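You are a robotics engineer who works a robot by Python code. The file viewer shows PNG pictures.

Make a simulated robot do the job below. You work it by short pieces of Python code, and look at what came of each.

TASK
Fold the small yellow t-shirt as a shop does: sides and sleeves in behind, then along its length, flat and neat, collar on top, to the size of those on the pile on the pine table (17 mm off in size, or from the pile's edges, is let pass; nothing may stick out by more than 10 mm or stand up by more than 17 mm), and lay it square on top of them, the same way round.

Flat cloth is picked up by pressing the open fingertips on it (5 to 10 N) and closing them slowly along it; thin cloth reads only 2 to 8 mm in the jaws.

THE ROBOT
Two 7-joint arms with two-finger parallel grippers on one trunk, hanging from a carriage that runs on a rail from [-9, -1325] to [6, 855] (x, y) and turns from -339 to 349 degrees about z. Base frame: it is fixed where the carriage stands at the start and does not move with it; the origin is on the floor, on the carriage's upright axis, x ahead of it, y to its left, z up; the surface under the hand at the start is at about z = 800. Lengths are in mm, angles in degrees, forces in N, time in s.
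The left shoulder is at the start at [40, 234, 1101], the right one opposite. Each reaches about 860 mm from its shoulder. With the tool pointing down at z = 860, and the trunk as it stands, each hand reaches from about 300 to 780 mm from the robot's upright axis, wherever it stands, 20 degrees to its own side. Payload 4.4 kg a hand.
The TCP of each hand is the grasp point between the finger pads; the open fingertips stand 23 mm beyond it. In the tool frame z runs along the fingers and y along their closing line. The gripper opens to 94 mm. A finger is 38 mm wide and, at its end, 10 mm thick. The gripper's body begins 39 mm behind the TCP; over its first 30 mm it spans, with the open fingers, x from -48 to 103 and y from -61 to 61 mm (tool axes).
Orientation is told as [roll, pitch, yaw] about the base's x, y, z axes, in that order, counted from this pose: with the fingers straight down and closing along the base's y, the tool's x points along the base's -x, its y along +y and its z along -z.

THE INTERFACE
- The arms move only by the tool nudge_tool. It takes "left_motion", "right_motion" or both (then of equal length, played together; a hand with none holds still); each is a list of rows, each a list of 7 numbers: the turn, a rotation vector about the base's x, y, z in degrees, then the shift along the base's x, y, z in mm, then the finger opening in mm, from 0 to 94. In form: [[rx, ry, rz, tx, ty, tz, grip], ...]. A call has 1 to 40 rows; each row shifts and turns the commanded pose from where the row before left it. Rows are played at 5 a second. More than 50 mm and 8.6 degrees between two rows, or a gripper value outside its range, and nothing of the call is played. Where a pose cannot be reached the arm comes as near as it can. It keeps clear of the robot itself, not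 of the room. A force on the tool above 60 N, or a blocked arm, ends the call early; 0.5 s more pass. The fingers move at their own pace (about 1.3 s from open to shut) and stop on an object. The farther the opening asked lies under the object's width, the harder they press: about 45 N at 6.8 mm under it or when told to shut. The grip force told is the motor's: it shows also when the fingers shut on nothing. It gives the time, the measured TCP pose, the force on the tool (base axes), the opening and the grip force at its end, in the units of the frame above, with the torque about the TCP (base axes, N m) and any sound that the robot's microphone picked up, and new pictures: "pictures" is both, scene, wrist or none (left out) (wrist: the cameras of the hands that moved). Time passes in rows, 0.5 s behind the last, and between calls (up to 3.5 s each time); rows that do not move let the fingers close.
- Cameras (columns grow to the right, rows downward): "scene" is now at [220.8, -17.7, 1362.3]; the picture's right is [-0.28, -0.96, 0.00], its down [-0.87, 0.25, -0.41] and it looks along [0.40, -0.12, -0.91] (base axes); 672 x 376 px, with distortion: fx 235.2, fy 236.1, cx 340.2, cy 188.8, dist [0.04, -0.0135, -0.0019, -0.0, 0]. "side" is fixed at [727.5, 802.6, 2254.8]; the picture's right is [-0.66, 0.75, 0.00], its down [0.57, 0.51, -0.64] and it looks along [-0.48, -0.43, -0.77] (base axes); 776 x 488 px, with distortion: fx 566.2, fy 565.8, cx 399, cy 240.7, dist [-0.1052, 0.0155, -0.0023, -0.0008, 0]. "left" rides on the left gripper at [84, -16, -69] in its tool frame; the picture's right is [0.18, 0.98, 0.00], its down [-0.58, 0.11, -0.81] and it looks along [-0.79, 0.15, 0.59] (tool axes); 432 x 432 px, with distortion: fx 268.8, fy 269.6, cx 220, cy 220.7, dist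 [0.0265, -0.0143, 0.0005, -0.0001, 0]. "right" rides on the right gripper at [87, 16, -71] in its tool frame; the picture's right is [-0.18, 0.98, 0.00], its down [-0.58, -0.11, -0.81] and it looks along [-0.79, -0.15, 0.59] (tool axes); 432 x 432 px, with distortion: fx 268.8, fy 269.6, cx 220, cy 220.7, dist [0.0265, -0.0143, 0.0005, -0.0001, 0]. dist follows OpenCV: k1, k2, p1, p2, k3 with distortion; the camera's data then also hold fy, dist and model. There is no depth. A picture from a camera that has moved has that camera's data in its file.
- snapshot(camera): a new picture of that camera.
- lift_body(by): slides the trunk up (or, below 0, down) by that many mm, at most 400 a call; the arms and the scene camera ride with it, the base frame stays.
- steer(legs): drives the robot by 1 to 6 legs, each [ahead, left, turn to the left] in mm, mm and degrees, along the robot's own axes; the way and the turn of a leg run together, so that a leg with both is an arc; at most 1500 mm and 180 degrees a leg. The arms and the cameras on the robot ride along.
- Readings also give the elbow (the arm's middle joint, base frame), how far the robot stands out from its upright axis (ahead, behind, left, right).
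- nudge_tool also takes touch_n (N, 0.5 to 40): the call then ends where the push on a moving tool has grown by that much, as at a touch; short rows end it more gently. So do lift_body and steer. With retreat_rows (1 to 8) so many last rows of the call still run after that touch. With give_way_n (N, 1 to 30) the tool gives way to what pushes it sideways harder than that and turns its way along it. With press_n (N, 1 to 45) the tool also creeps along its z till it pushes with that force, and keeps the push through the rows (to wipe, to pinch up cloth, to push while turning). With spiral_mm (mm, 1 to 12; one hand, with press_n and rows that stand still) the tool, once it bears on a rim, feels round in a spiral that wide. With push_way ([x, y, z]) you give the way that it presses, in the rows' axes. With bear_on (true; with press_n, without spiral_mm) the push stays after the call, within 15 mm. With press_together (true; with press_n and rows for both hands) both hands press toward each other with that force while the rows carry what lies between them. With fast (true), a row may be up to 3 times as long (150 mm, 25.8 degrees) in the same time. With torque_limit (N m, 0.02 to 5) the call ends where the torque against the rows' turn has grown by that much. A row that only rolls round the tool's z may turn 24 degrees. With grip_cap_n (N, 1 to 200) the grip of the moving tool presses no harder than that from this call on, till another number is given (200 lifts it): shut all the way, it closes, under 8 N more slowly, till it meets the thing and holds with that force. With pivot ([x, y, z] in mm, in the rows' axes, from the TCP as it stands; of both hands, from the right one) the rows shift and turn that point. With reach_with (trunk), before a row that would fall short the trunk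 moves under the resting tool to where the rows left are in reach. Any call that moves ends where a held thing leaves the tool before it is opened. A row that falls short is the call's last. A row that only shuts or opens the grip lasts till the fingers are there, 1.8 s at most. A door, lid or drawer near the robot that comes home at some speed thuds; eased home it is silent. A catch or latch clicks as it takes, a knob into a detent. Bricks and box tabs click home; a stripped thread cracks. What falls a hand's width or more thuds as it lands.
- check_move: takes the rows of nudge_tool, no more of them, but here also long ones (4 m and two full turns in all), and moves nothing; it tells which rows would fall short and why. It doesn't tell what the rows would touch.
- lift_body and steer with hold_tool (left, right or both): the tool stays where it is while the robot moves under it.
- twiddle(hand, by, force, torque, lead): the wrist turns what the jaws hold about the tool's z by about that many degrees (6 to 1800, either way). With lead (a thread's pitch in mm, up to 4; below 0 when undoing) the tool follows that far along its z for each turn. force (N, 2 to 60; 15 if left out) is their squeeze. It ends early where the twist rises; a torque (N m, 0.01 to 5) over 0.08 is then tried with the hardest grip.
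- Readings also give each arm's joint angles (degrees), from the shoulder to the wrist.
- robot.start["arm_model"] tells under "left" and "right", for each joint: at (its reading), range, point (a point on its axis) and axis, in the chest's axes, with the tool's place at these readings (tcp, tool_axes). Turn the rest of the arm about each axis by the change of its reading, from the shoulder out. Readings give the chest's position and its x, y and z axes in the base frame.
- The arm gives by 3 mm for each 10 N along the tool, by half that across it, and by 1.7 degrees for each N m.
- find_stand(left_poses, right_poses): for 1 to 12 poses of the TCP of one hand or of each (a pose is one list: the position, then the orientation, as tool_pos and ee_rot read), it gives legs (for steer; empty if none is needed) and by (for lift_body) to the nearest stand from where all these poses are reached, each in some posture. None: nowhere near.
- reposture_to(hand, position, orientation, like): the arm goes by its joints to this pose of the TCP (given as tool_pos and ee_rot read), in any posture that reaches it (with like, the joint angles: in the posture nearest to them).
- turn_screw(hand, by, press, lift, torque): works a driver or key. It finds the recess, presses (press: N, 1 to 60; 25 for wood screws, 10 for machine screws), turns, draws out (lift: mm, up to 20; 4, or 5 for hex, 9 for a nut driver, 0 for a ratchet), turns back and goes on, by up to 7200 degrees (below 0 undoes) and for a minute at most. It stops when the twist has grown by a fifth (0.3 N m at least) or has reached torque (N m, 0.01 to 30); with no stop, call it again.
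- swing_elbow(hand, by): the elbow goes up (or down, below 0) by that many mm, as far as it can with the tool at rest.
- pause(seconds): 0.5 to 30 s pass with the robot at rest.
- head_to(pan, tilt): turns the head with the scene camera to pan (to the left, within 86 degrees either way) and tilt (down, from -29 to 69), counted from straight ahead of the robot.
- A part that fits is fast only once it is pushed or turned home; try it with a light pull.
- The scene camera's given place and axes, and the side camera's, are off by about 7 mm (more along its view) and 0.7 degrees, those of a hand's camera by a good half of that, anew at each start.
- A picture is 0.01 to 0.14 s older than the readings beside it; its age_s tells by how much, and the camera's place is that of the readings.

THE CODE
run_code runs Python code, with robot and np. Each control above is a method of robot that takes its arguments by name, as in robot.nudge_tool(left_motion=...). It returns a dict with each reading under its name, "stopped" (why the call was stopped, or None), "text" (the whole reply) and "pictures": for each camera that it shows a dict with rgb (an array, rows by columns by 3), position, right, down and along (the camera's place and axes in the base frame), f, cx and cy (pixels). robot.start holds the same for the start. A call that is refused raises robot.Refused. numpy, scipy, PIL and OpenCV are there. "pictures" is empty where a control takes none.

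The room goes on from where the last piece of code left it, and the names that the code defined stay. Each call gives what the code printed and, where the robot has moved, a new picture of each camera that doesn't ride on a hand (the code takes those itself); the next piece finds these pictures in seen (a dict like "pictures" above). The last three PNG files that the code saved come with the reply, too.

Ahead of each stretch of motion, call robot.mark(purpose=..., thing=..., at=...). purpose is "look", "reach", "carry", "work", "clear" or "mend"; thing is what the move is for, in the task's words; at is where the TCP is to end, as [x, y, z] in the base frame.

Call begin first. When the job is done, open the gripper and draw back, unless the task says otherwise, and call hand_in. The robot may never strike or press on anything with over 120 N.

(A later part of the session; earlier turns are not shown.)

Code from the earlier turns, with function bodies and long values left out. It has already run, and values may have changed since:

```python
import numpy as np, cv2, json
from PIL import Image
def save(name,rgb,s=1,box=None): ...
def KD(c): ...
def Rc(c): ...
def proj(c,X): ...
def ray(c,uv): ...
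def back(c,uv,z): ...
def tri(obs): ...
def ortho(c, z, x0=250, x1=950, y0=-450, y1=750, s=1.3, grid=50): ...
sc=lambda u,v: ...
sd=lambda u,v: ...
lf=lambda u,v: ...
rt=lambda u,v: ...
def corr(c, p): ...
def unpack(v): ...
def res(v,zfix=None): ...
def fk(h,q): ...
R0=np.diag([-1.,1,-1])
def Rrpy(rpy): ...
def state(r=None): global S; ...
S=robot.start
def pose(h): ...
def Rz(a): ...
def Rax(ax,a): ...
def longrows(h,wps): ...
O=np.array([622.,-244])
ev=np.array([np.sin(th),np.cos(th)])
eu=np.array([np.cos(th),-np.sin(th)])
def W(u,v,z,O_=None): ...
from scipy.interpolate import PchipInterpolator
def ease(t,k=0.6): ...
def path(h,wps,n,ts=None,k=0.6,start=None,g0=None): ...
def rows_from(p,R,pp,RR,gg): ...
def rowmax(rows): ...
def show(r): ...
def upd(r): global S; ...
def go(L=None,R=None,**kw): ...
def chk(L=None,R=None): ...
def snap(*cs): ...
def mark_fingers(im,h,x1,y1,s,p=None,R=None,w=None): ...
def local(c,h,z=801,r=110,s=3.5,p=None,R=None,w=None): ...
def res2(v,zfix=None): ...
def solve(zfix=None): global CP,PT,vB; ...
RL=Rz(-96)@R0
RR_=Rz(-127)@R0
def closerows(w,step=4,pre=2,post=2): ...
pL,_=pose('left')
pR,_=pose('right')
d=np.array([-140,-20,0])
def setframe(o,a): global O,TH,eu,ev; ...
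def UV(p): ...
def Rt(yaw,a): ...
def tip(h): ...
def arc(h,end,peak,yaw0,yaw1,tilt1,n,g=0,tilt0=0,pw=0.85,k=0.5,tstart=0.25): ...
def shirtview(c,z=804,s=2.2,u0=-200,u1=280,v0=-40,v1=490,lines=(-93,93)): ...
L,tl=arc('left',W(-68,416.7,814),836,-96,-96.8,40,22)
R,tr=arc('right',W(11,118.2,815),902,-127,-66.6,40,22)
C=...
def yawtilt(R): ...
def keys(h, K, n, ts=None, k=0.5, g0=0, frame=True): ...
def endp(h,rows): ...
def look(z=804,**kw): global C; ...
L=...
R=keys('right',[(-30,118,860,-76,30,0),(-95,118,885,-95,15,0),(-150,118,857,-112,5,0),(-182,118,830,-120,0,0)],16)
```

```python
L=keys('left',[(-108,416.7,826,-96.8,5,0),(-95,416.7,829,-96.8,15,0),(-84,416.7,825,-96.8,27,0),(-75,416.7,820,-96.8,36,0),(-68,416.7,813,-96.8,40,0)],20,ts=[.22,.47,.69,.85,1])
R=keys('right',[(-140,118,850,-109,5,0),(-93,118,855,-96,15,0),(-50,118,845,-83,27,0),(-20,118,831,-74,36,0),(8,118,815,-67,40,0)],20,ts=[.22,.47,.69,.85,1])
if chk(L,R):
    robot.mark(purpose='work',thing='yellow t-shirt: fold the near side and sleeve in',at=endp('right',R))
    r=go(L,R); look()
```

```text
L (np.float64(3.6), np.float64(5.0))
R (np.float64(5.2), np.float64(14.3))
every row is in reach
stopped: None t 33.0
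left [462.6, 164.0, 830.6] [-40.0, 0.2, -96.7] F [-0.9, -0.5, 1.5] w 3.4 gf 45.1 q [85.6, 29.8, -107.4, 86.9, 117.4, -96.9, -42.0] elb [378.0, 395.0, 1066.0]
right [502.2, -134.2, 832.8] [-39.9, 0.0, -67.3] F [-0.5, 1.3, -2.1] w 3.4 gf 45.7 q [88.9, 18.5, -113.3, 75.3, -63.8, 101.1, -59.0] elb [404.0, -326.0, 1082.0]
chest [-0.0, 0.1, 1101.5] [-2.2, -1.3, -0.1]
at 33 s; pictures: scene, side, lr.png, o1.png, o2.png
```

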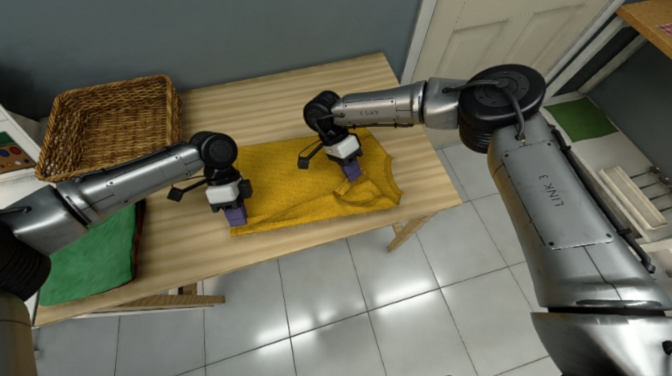

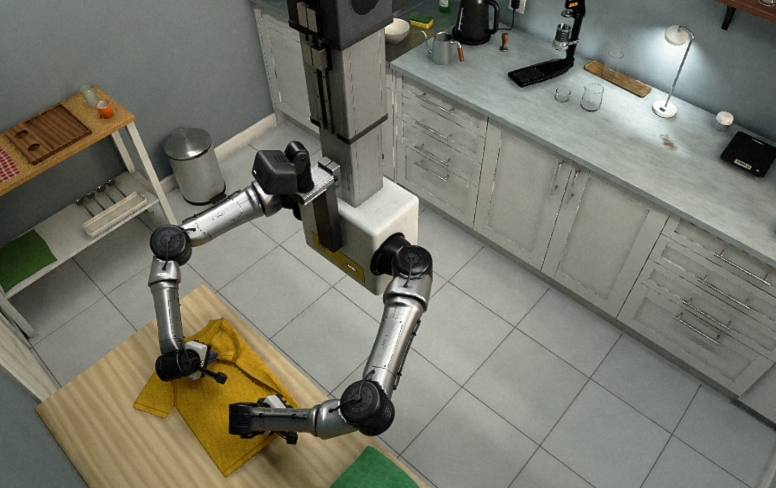

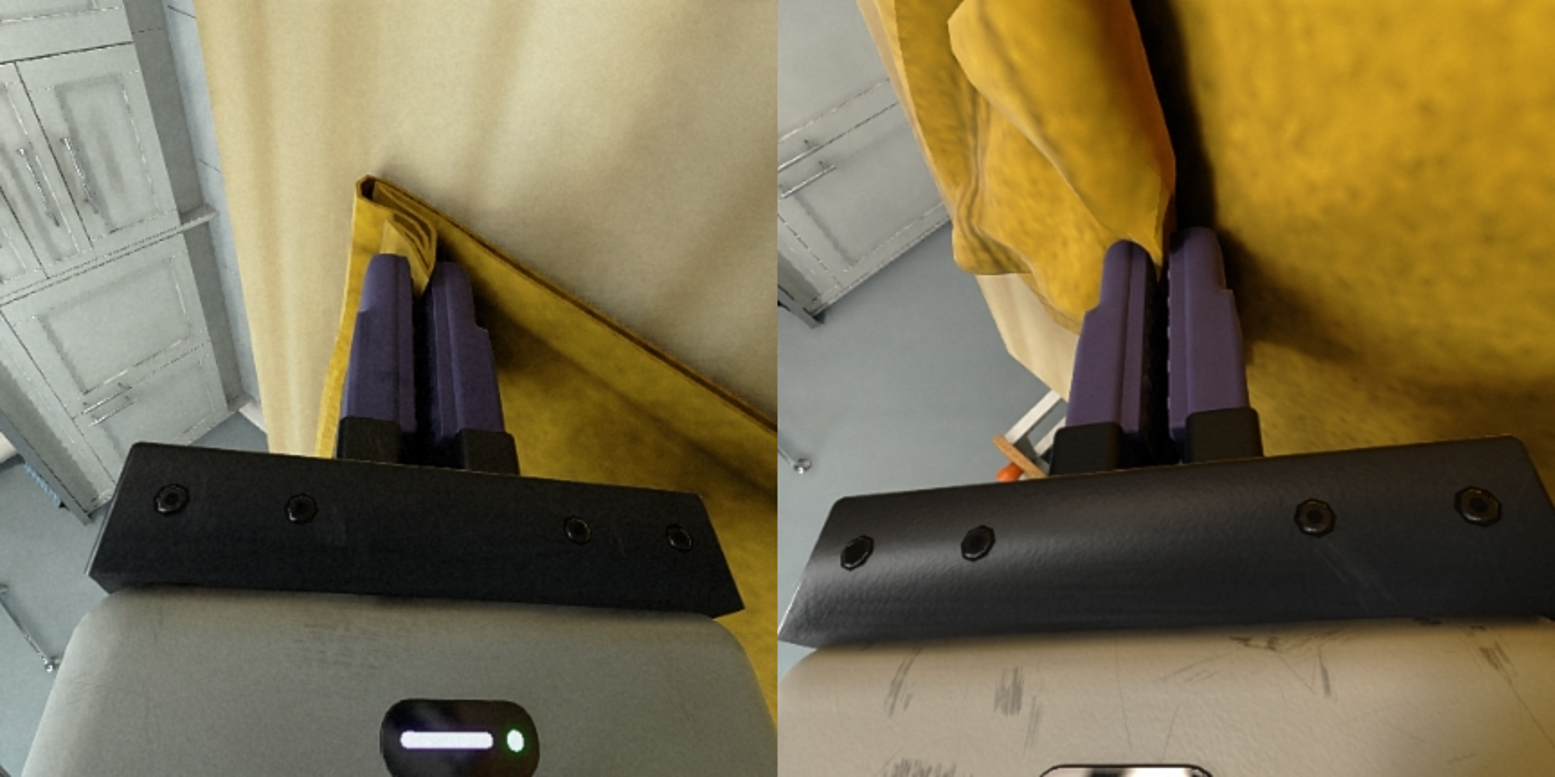

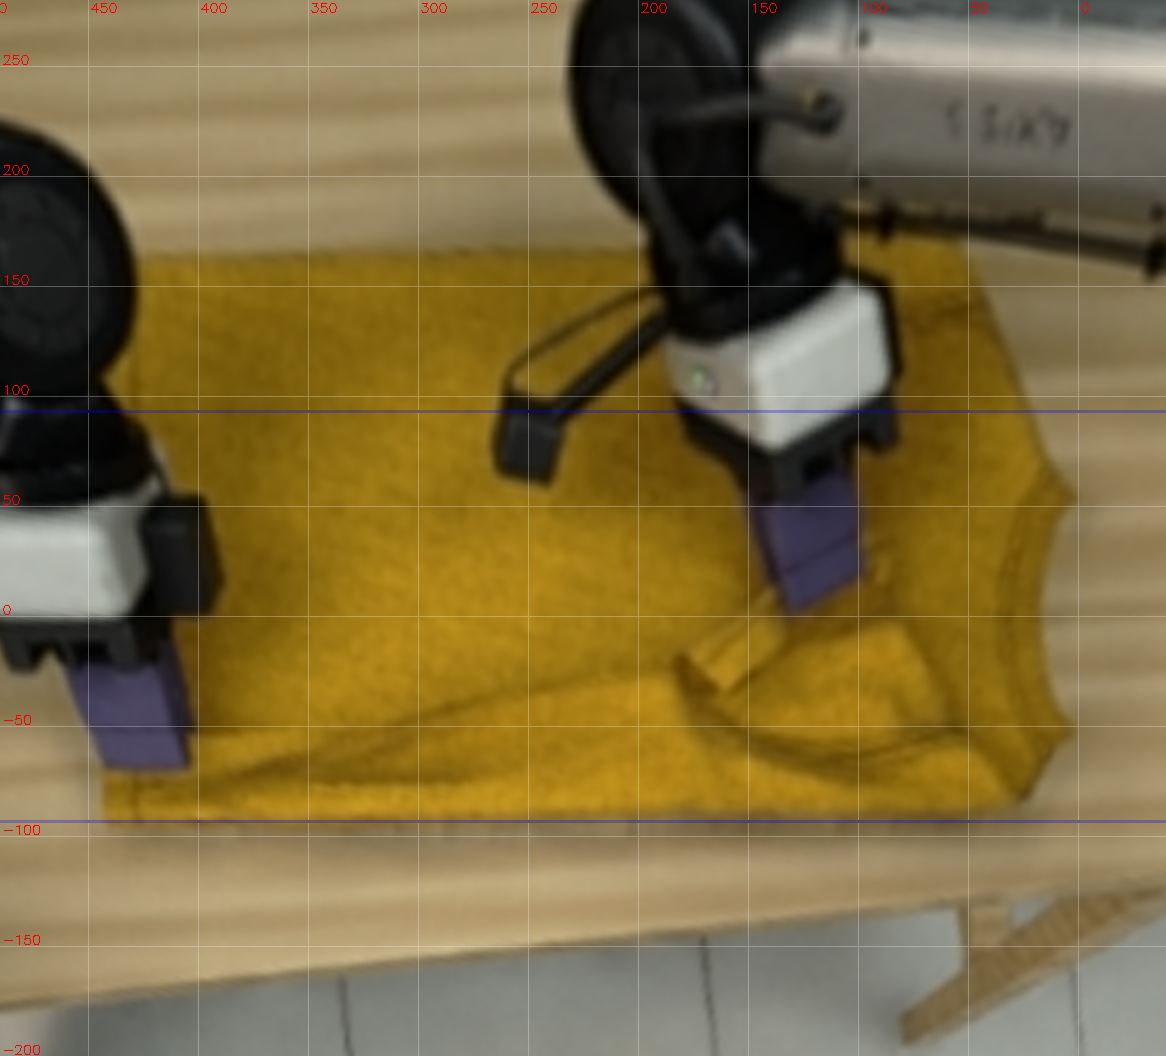

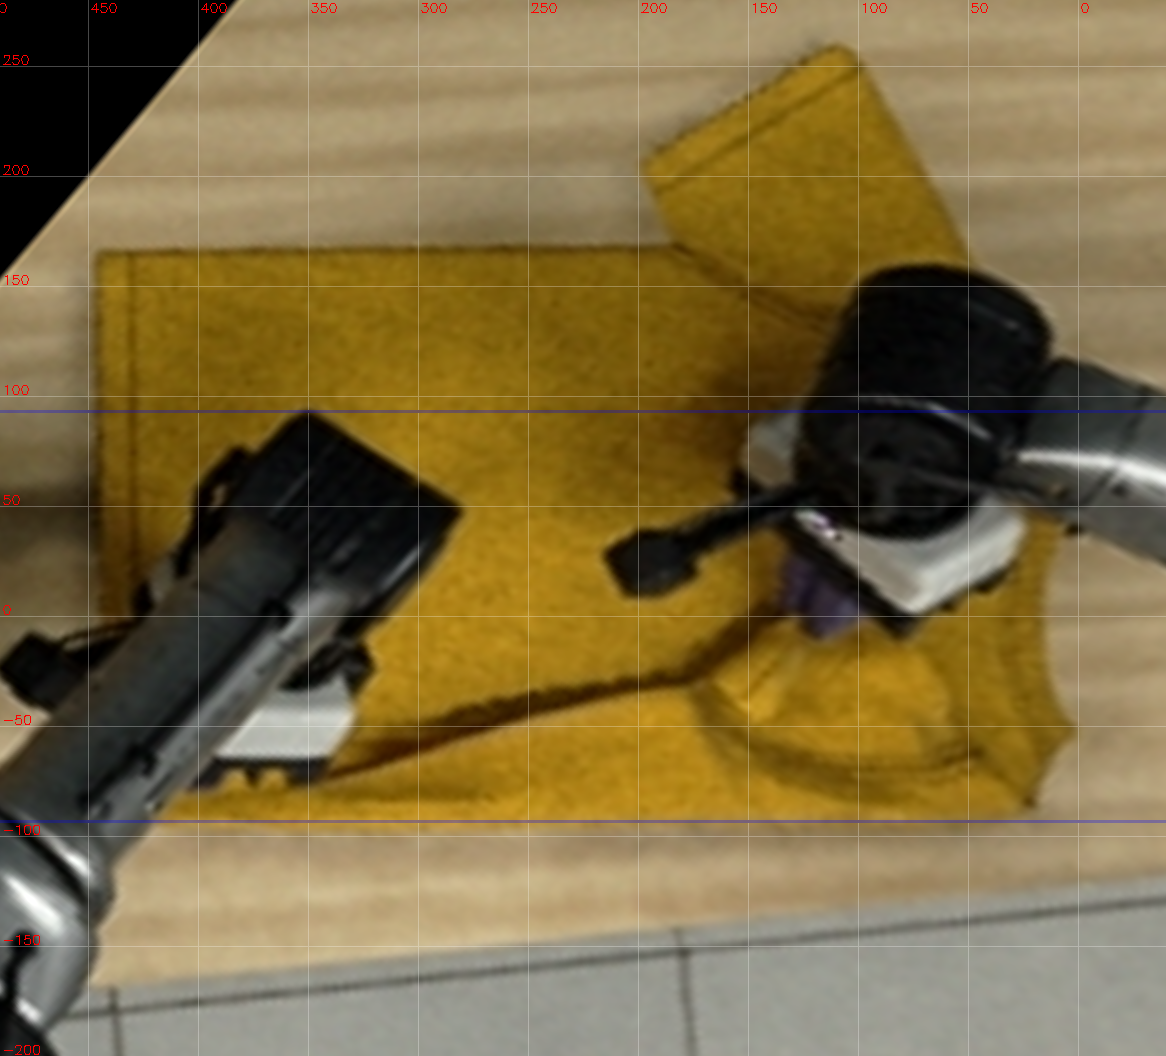

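```python
def openrows(h,w,n=4,extra=(0,0,0),w0=None):
    p,R=pose(h); w0=S[h+'_gripper_width'] if w0 is None else w0
    y=R[:,1]; up=y if y[2]>0 else -y
    d=up*(w-w0)/2+np.array(extra)
    return [[0,0,0]+[float(a) for a in d/n]+[float(max(13,w0+(w-w0)*(i+1)/n))] for i in range(n)]
robot.mark(purpose='clear',thing='yellow t-shirt: let go of the near flap',at=endp('right',openrows('right',26)))
r=go(openrows('left',26),openrows('right',26)); look()
```

```text
stopped: None t 34.6
left [454.3, 165.4, 837.8] [-39.9, -0.2, -96.7] F [0.7, -1.1, -0.3] w 26.4 gf 0.0 q [86.1, 31.2, -107.0, 89.6, 117.7, -96.6, -40.8] elb [375.0, 403.0, 1070.0]
right [494.2, -137.9, 840.1] [-39.7, -0.1, -67.4] F [1.0, 1.1, -2.5] w 26.4 gf 0.0 q [89.8, 20.0, -113.1, 78.5, -63.5, 100.8, -57.4] elb [402.0, -336.0, 1088.0]
chest [-0.0, 0.0, 1101.5] [-2.2, -1.3, -0.1]
at 35 s; pictures: scene, side, lr.png, o1.png, o2.png
```

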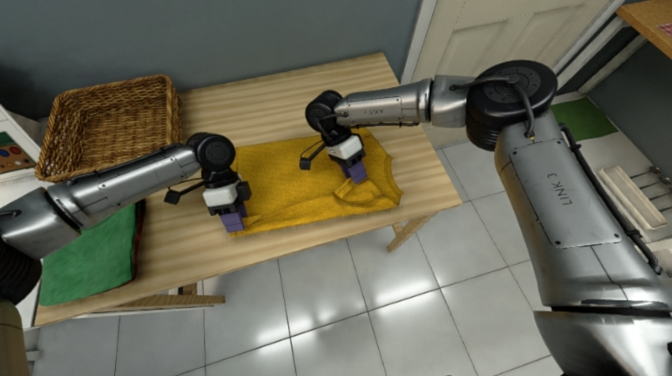

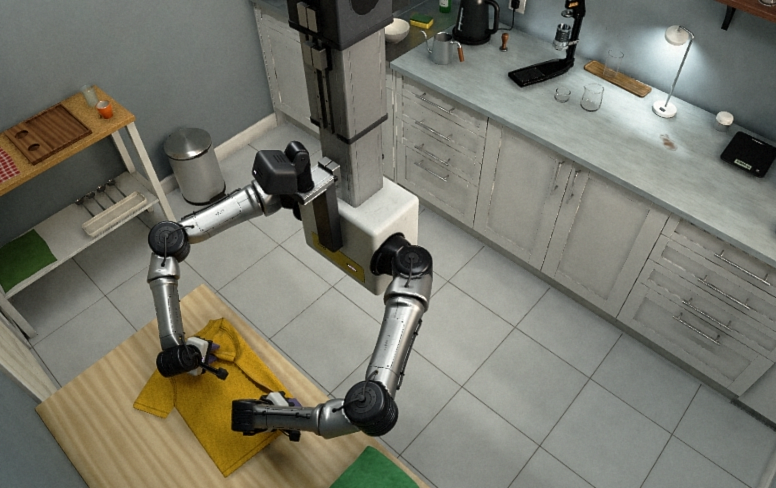

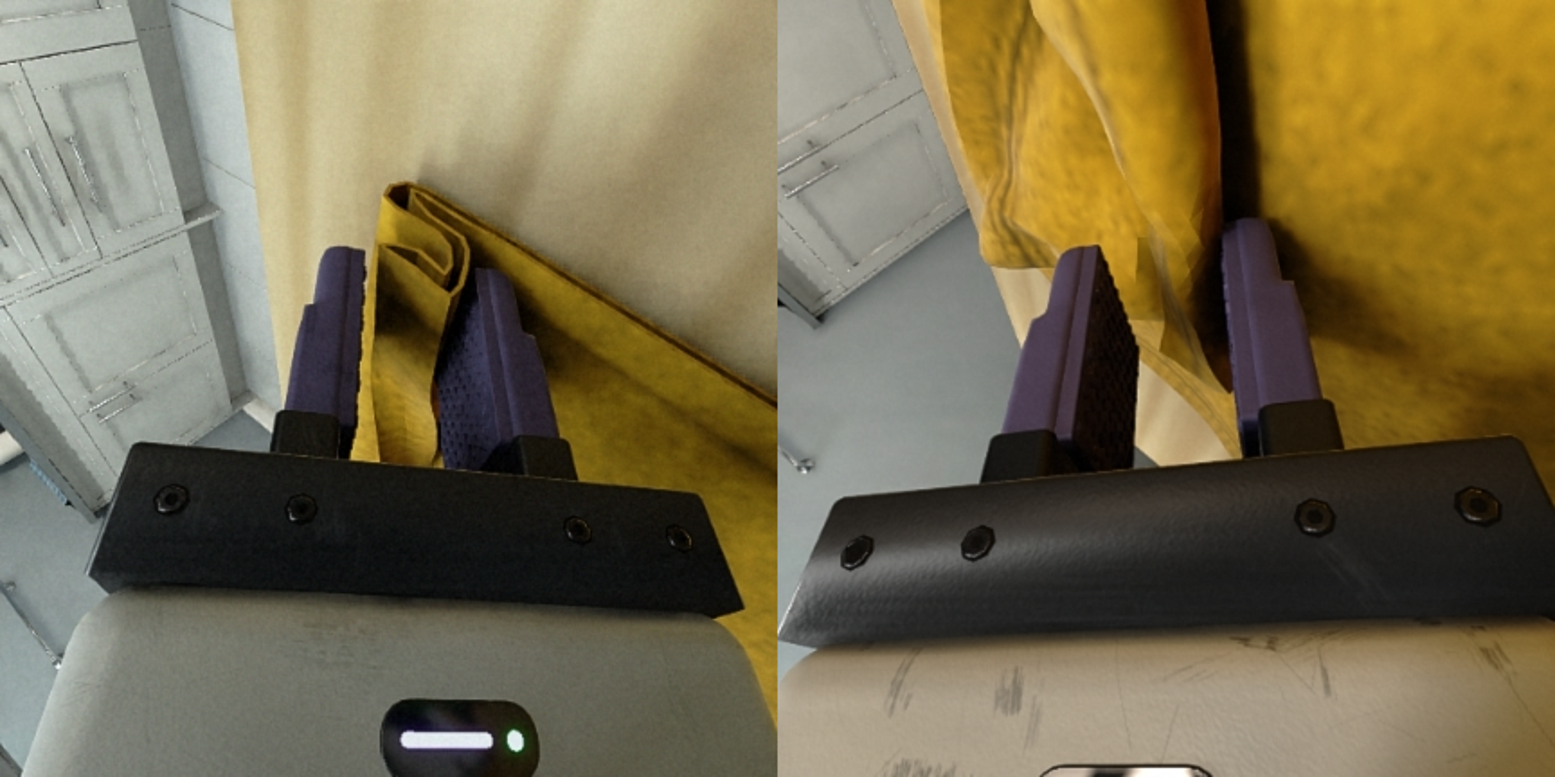

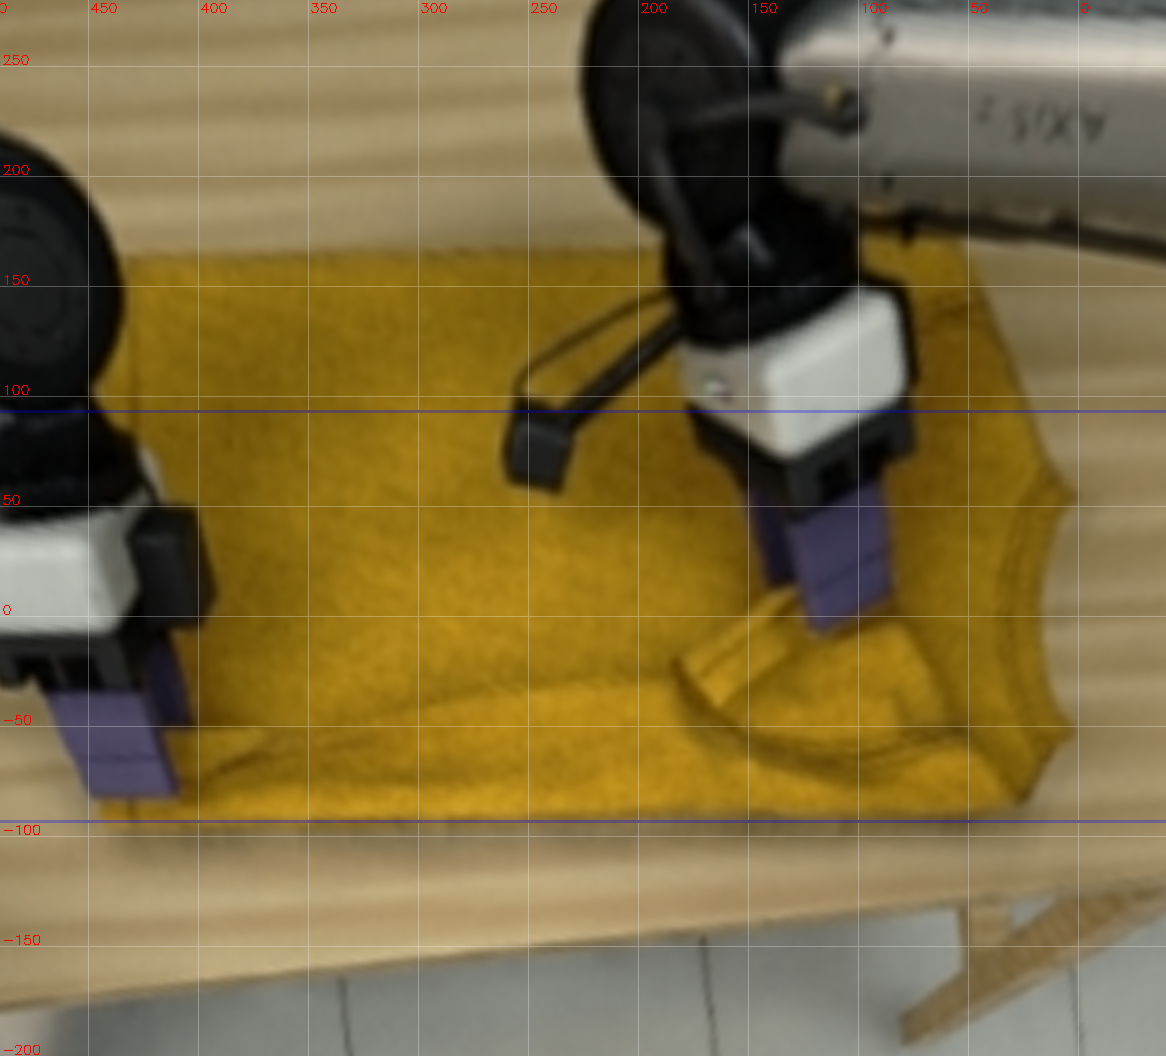

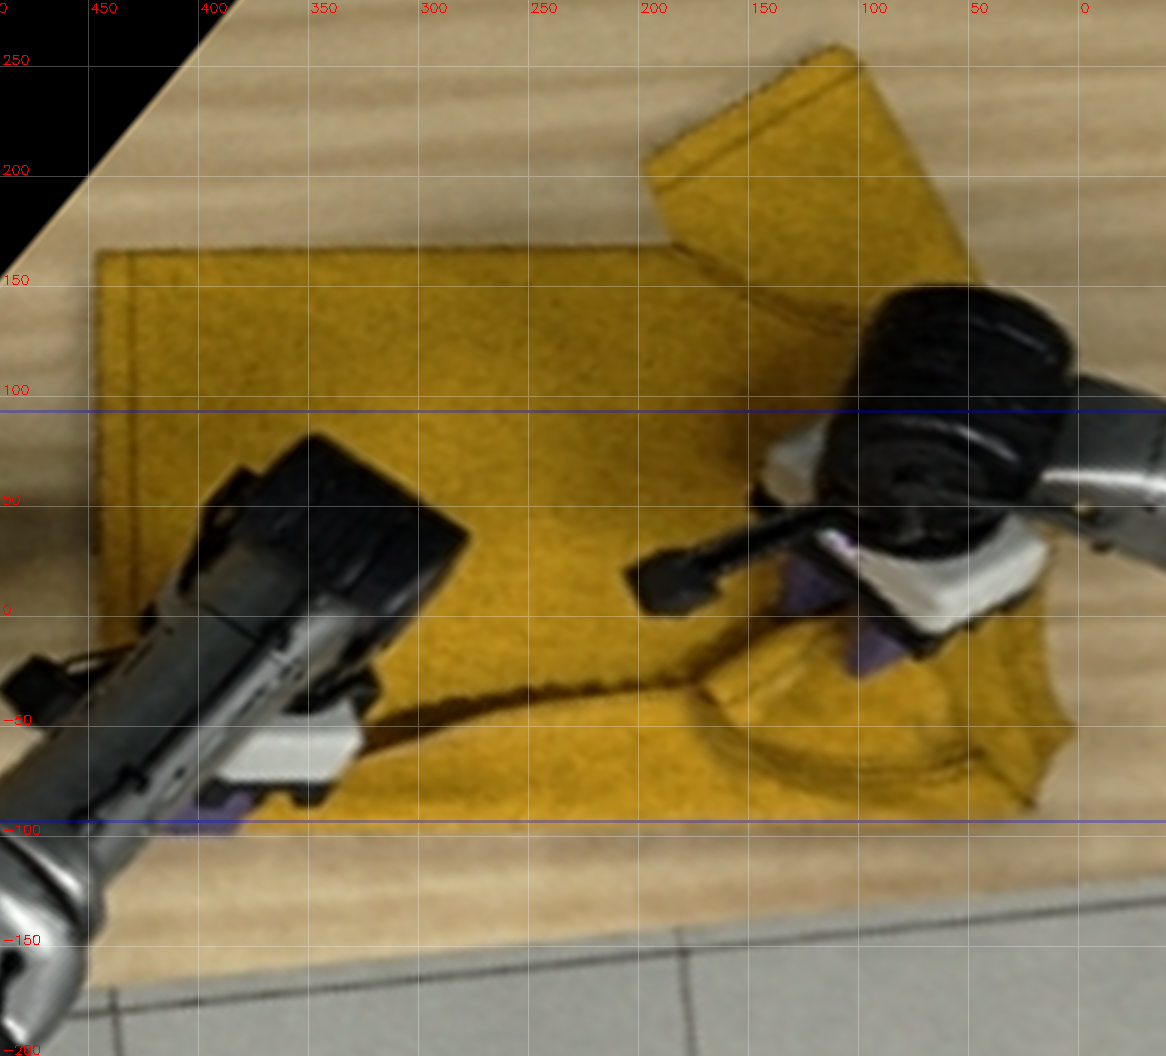

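```python
def dirn(yaw):
    a=np.radians(yaw+90); w=np.array([np.cos(a),np.sin(a)]); return np.array([w@eu,w@ev])
nR=dirn(-67); bR=np.array([8,118.]); nL=dirn(-96.8); bL=np.array([-68,417.5])
def kk(b,n,s,z,yaw,tilt,g): return tuple(b+n*s)+(z,yaw,tilt,g)
L=keys('left',[kk(bL,nL,-1,812,-96.8,15,36),kk(bL,nL,2,808.5,-96.8,0,36),kk(bL,nL,35,808,-96.8,0,36),kk(bL,nL,70,808,-96.8,0,36),(60,420,845,-96.8,0,36),(143,422,855,-96.8,0,32)],26,ts=[3,5.5,9,12,16,21],k=0.25,g0=26)
R=keys('right',[kk(bR,nR,-1,812.5,-67,15,36),kk(bR,nR,2,809,-67,0,36),kk(bR,nR,35,808,-67,0,36),kk(bR,nR,70,808,-67,0,36),(130,150,845,-67,0,36),(222,133,855,-66,0,32)],26,ts=[3,5.5,9,12,16,21],k=0.25,g0=26)
if chk(L,R):
    robot.mark(purpose='work',thing='yellow t-shirt: smooth the near flap edge',at=endp('right',R[:15]))
    r=go(L[:15],R[:15]); look()
    Lrest,Rrest=L[15:],R[15:]
```

```text
L (np.float64(6.3), np.float64(17.1))
R (np.float64(6.3), np.float64(18.0))
every row is in reach
stopped: None t 38.1
left [522.9, 156.7, 831.7] [-0.1, -0.1, -96.7] F [0.7, -0.1, 1.2] w 34.4 gf 0.1 q [89.6, 35.2, -106.8, 99.6, 86.9, -73.2, -31.8] elb [363.0, 426.0, 1089.0]
right [557.2, -113.3, 832.0] [-0.2, -0.1, -66.8] F [0.7, 0.8, 0.3] w 34.4 gf 0.2 q [92.1, 25.9, -110.6, 89.5, -87.8, 70.6, -50.4] elb [390.0, -372.0, 1102.0]
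chest [0.0, -0.1, 1100.6] [-2.2, -1.3, -0.1]
at 38 s; pictures: scene, side, lr.png, o1.png, o2.png
```

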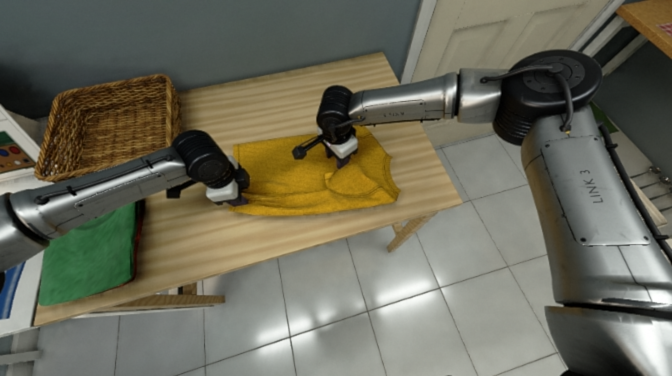

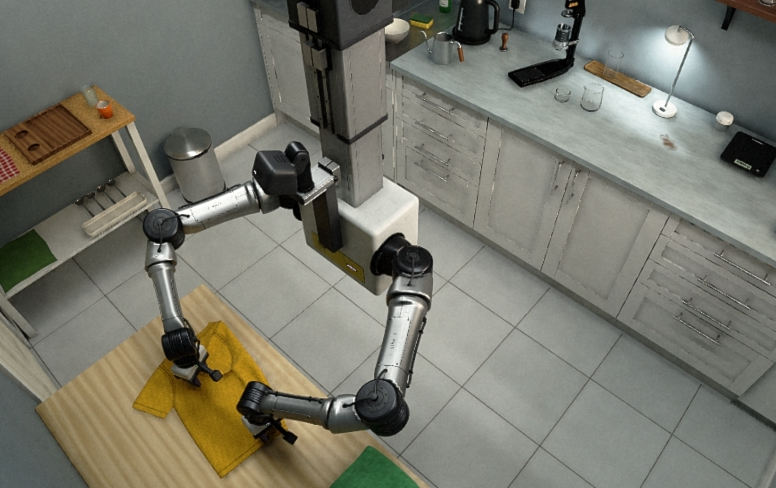

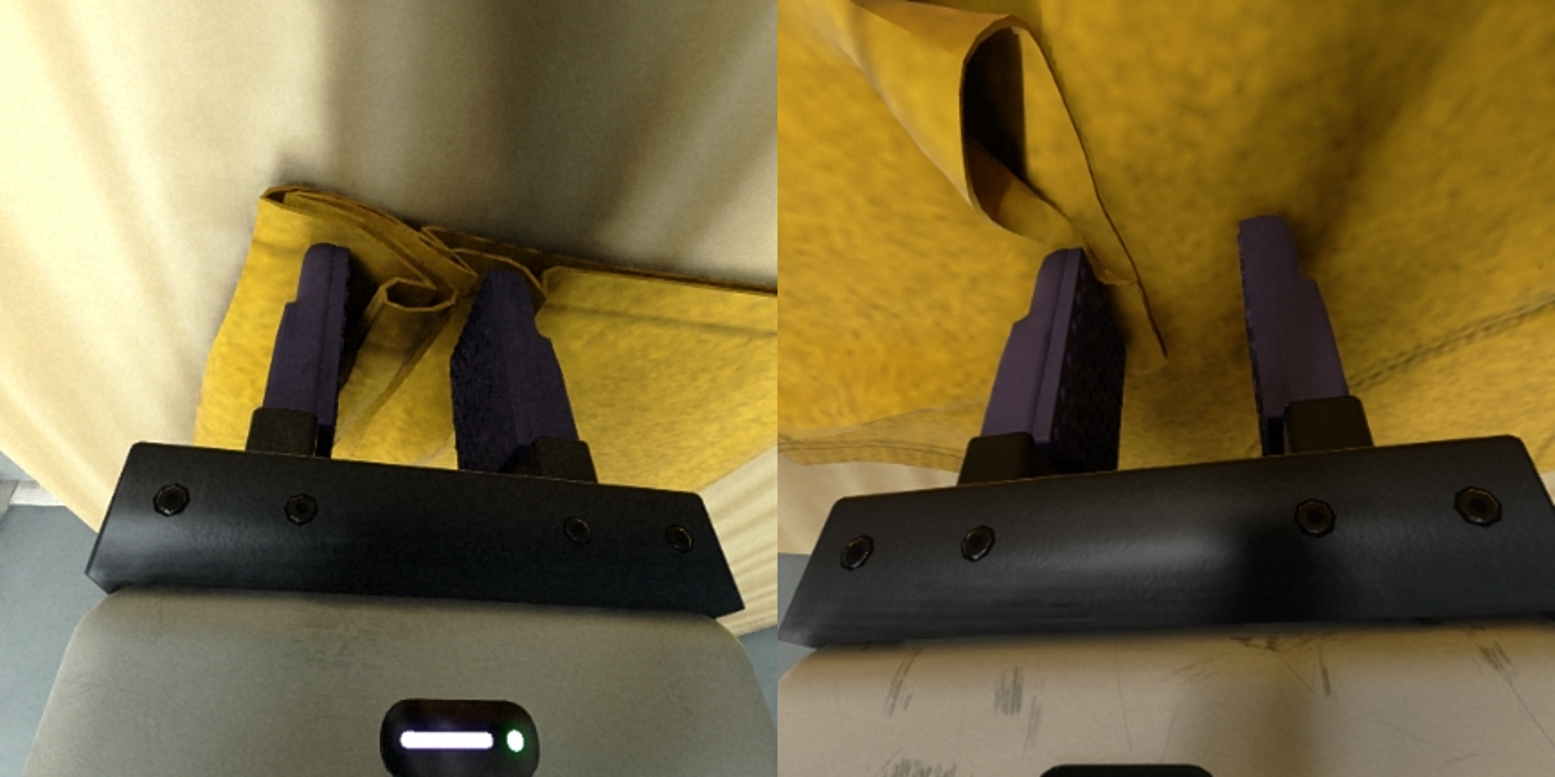

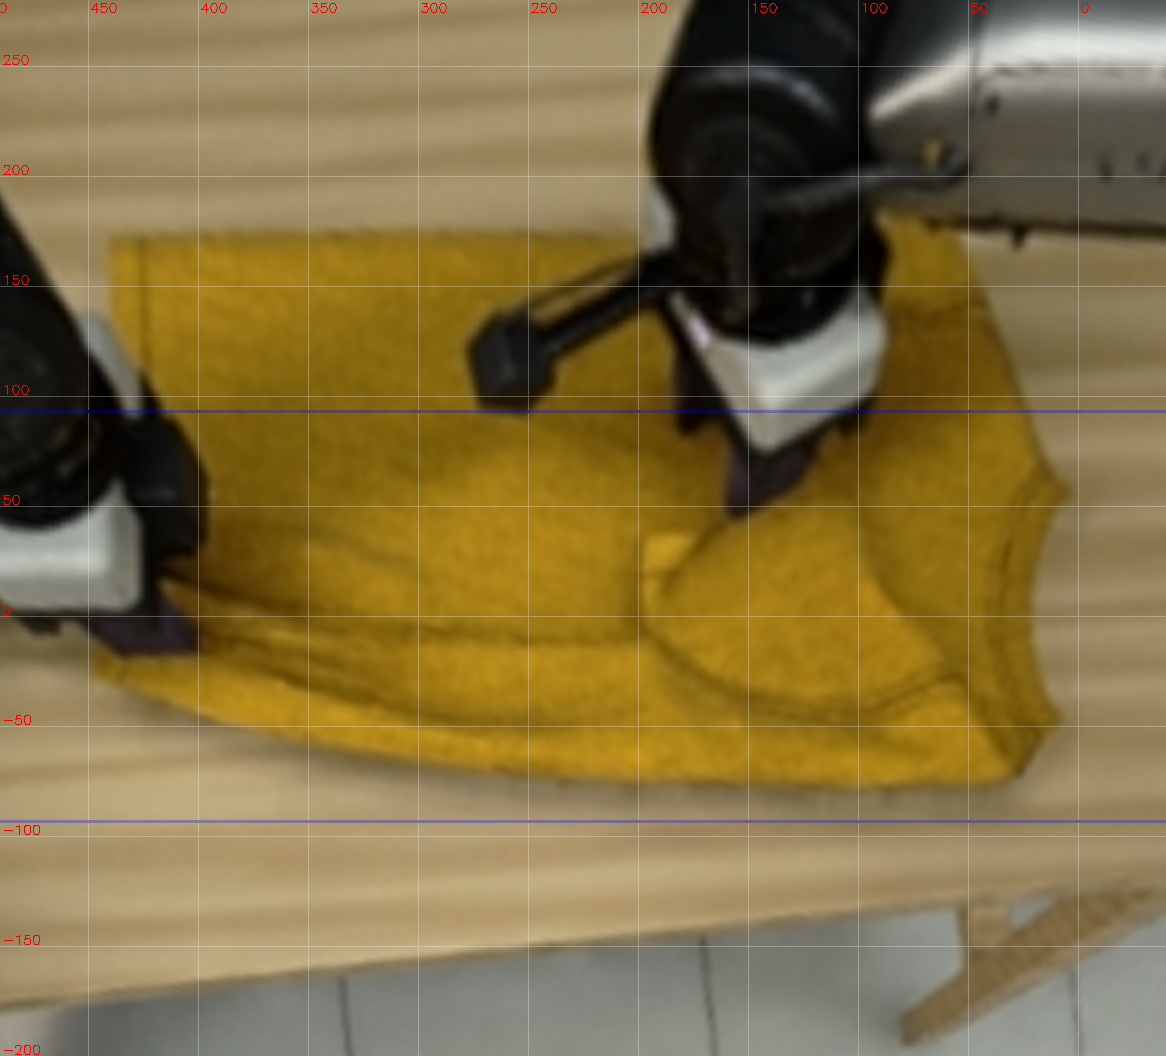

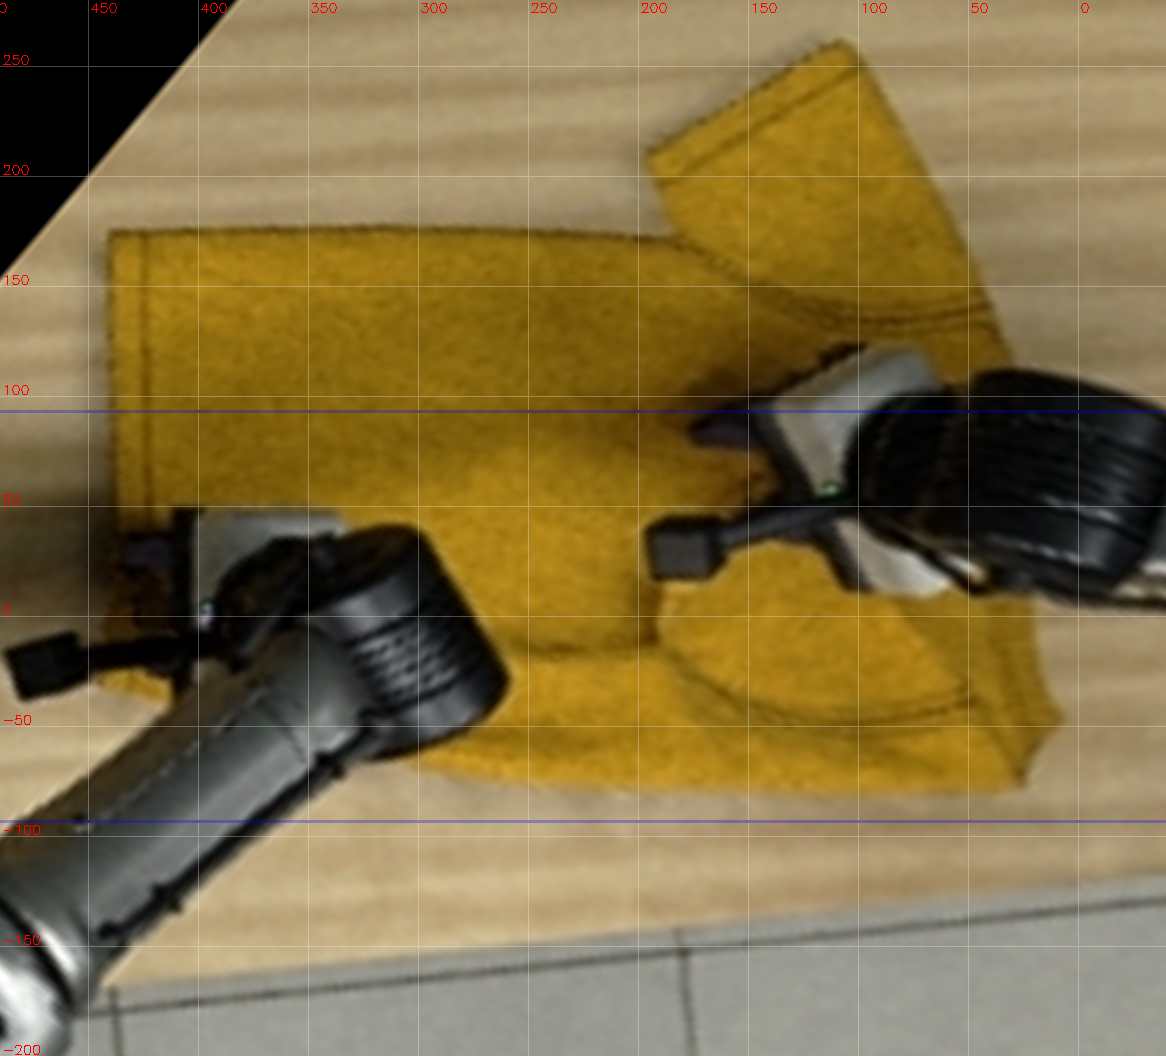

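```python
def ckey(u,v,z,yaw,tilt,w,side=-1,off=3):
    # key for the tip centre such that the tip of one finger (side of tool y) is at u,v,z
    R=Rt(yaw,tilt); p=W(u,v,z)-side*(w/2+off)*R[:,1]
    return tuple(UV(p))+(p[2],yaw,tilt,w)
for h in('left','right'):
    p,R=pose(h); q=tip(h)-(17.2+3)*R[:,1]; print(h,UV(q),q[2])
L=keys('left',[ckey(-16,417,809.5,-96.8,-6,35),ckey(-16,417,809.5,-96.8,-12,35),ckey(-16,417,809,-96.8,-16,35),ckey(-16,417,808.5,-96.8,-18,35)],12,ts=[2,5,8,10],g0=35)
R=keys('right',[ckey(48,140,830,-67,-4,35),ckey(-10,115,840,-67,-12,35),ckey(-58,92,826,-67,-17,35),ckey(-60,90,811,-67,-18,35)],12,ts=[2,5,8,10],g0=35)
if chk(L,R):
    robot.mark(purpose='mend',thing='yellow t-shirt: draw the rucked near fold back out',at=endp('right',R))
    r=go(L,R)
    n=10; e=np.diff(np.r_[0,ease(np.arange(1,n+1)/n)])
    still=[[0,0,0,0,0,0,35]]*4
    L=still+[[0,0,0,float(-68*eu[0]*a),float(-68*eu[1]*a),0,35] for a in e]
    R=still+[[0,0,0,float(-18*eu[0]*a),float(-18*eu[1]*a),0,35] for a in e]
    r=go(L,R,press_n=4,push_way=[0,0,-1]); look()
```

```text
left [-13.65775881 416.83672324] 808.7353256412292
right [ 55.06691478 142.69796006] 809.0706862058447
L (np.float64(2.2), np.float64(2.0))
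R (np.float64(2.9), np.float64(26.7))
every row is in reach
stopped: None t 40.8
left [513.0, 158.3, 836.9] [17.9, 0.0, -96.7] F [0.7, -0.6, 0.2] w 34.4 gf 0.0 q [90.6, 39.8, -109.3, 112.4, 65.0, -66.2, -16.7] elb [347.0, 452.0, 1093.0]
right [429.8, -155.1, 839.1] [17.8, 0.2, -66.8] F [0.2, 0.1, 1.9] w 34.4 gf 0.0 q [93.6, 44.6, -114.9, 128.0, -119.6, 63.2, -21.4] elb [327.0, -477.0, 1106.0]
chest [0.0, 0.1, 1100.8] [-2.2, -1.3, -0.1]
stopped: None t 44.2
left [446.6, 165.3, 834.9] [18.2, 0.2, -96.7] F [2.0, -1.9, 5.0] w 34.1 gf 0.2 q [89.3, 44.4, -110.1, 125.6, 58.5, -70.4, -7.8] elb [328.0, 475.0, 1087.0]
right [413.1, -153.5, 835.2] [17.9, 0.1, -66.7] F [1.3, -0.4, 3.7] w 34.1 gf 0.0 q [92.5, 44.9, -115.0, 130.9, -122.1, 64.6, -18.5] elb [326.0, -478.0, 1100.0]
chest [0.7, -0.0, 1100.8] [-2.2, -1.3, -0.1]
at 44 s; pictures: scene, side, lr.png, o1.png, o2.png
```

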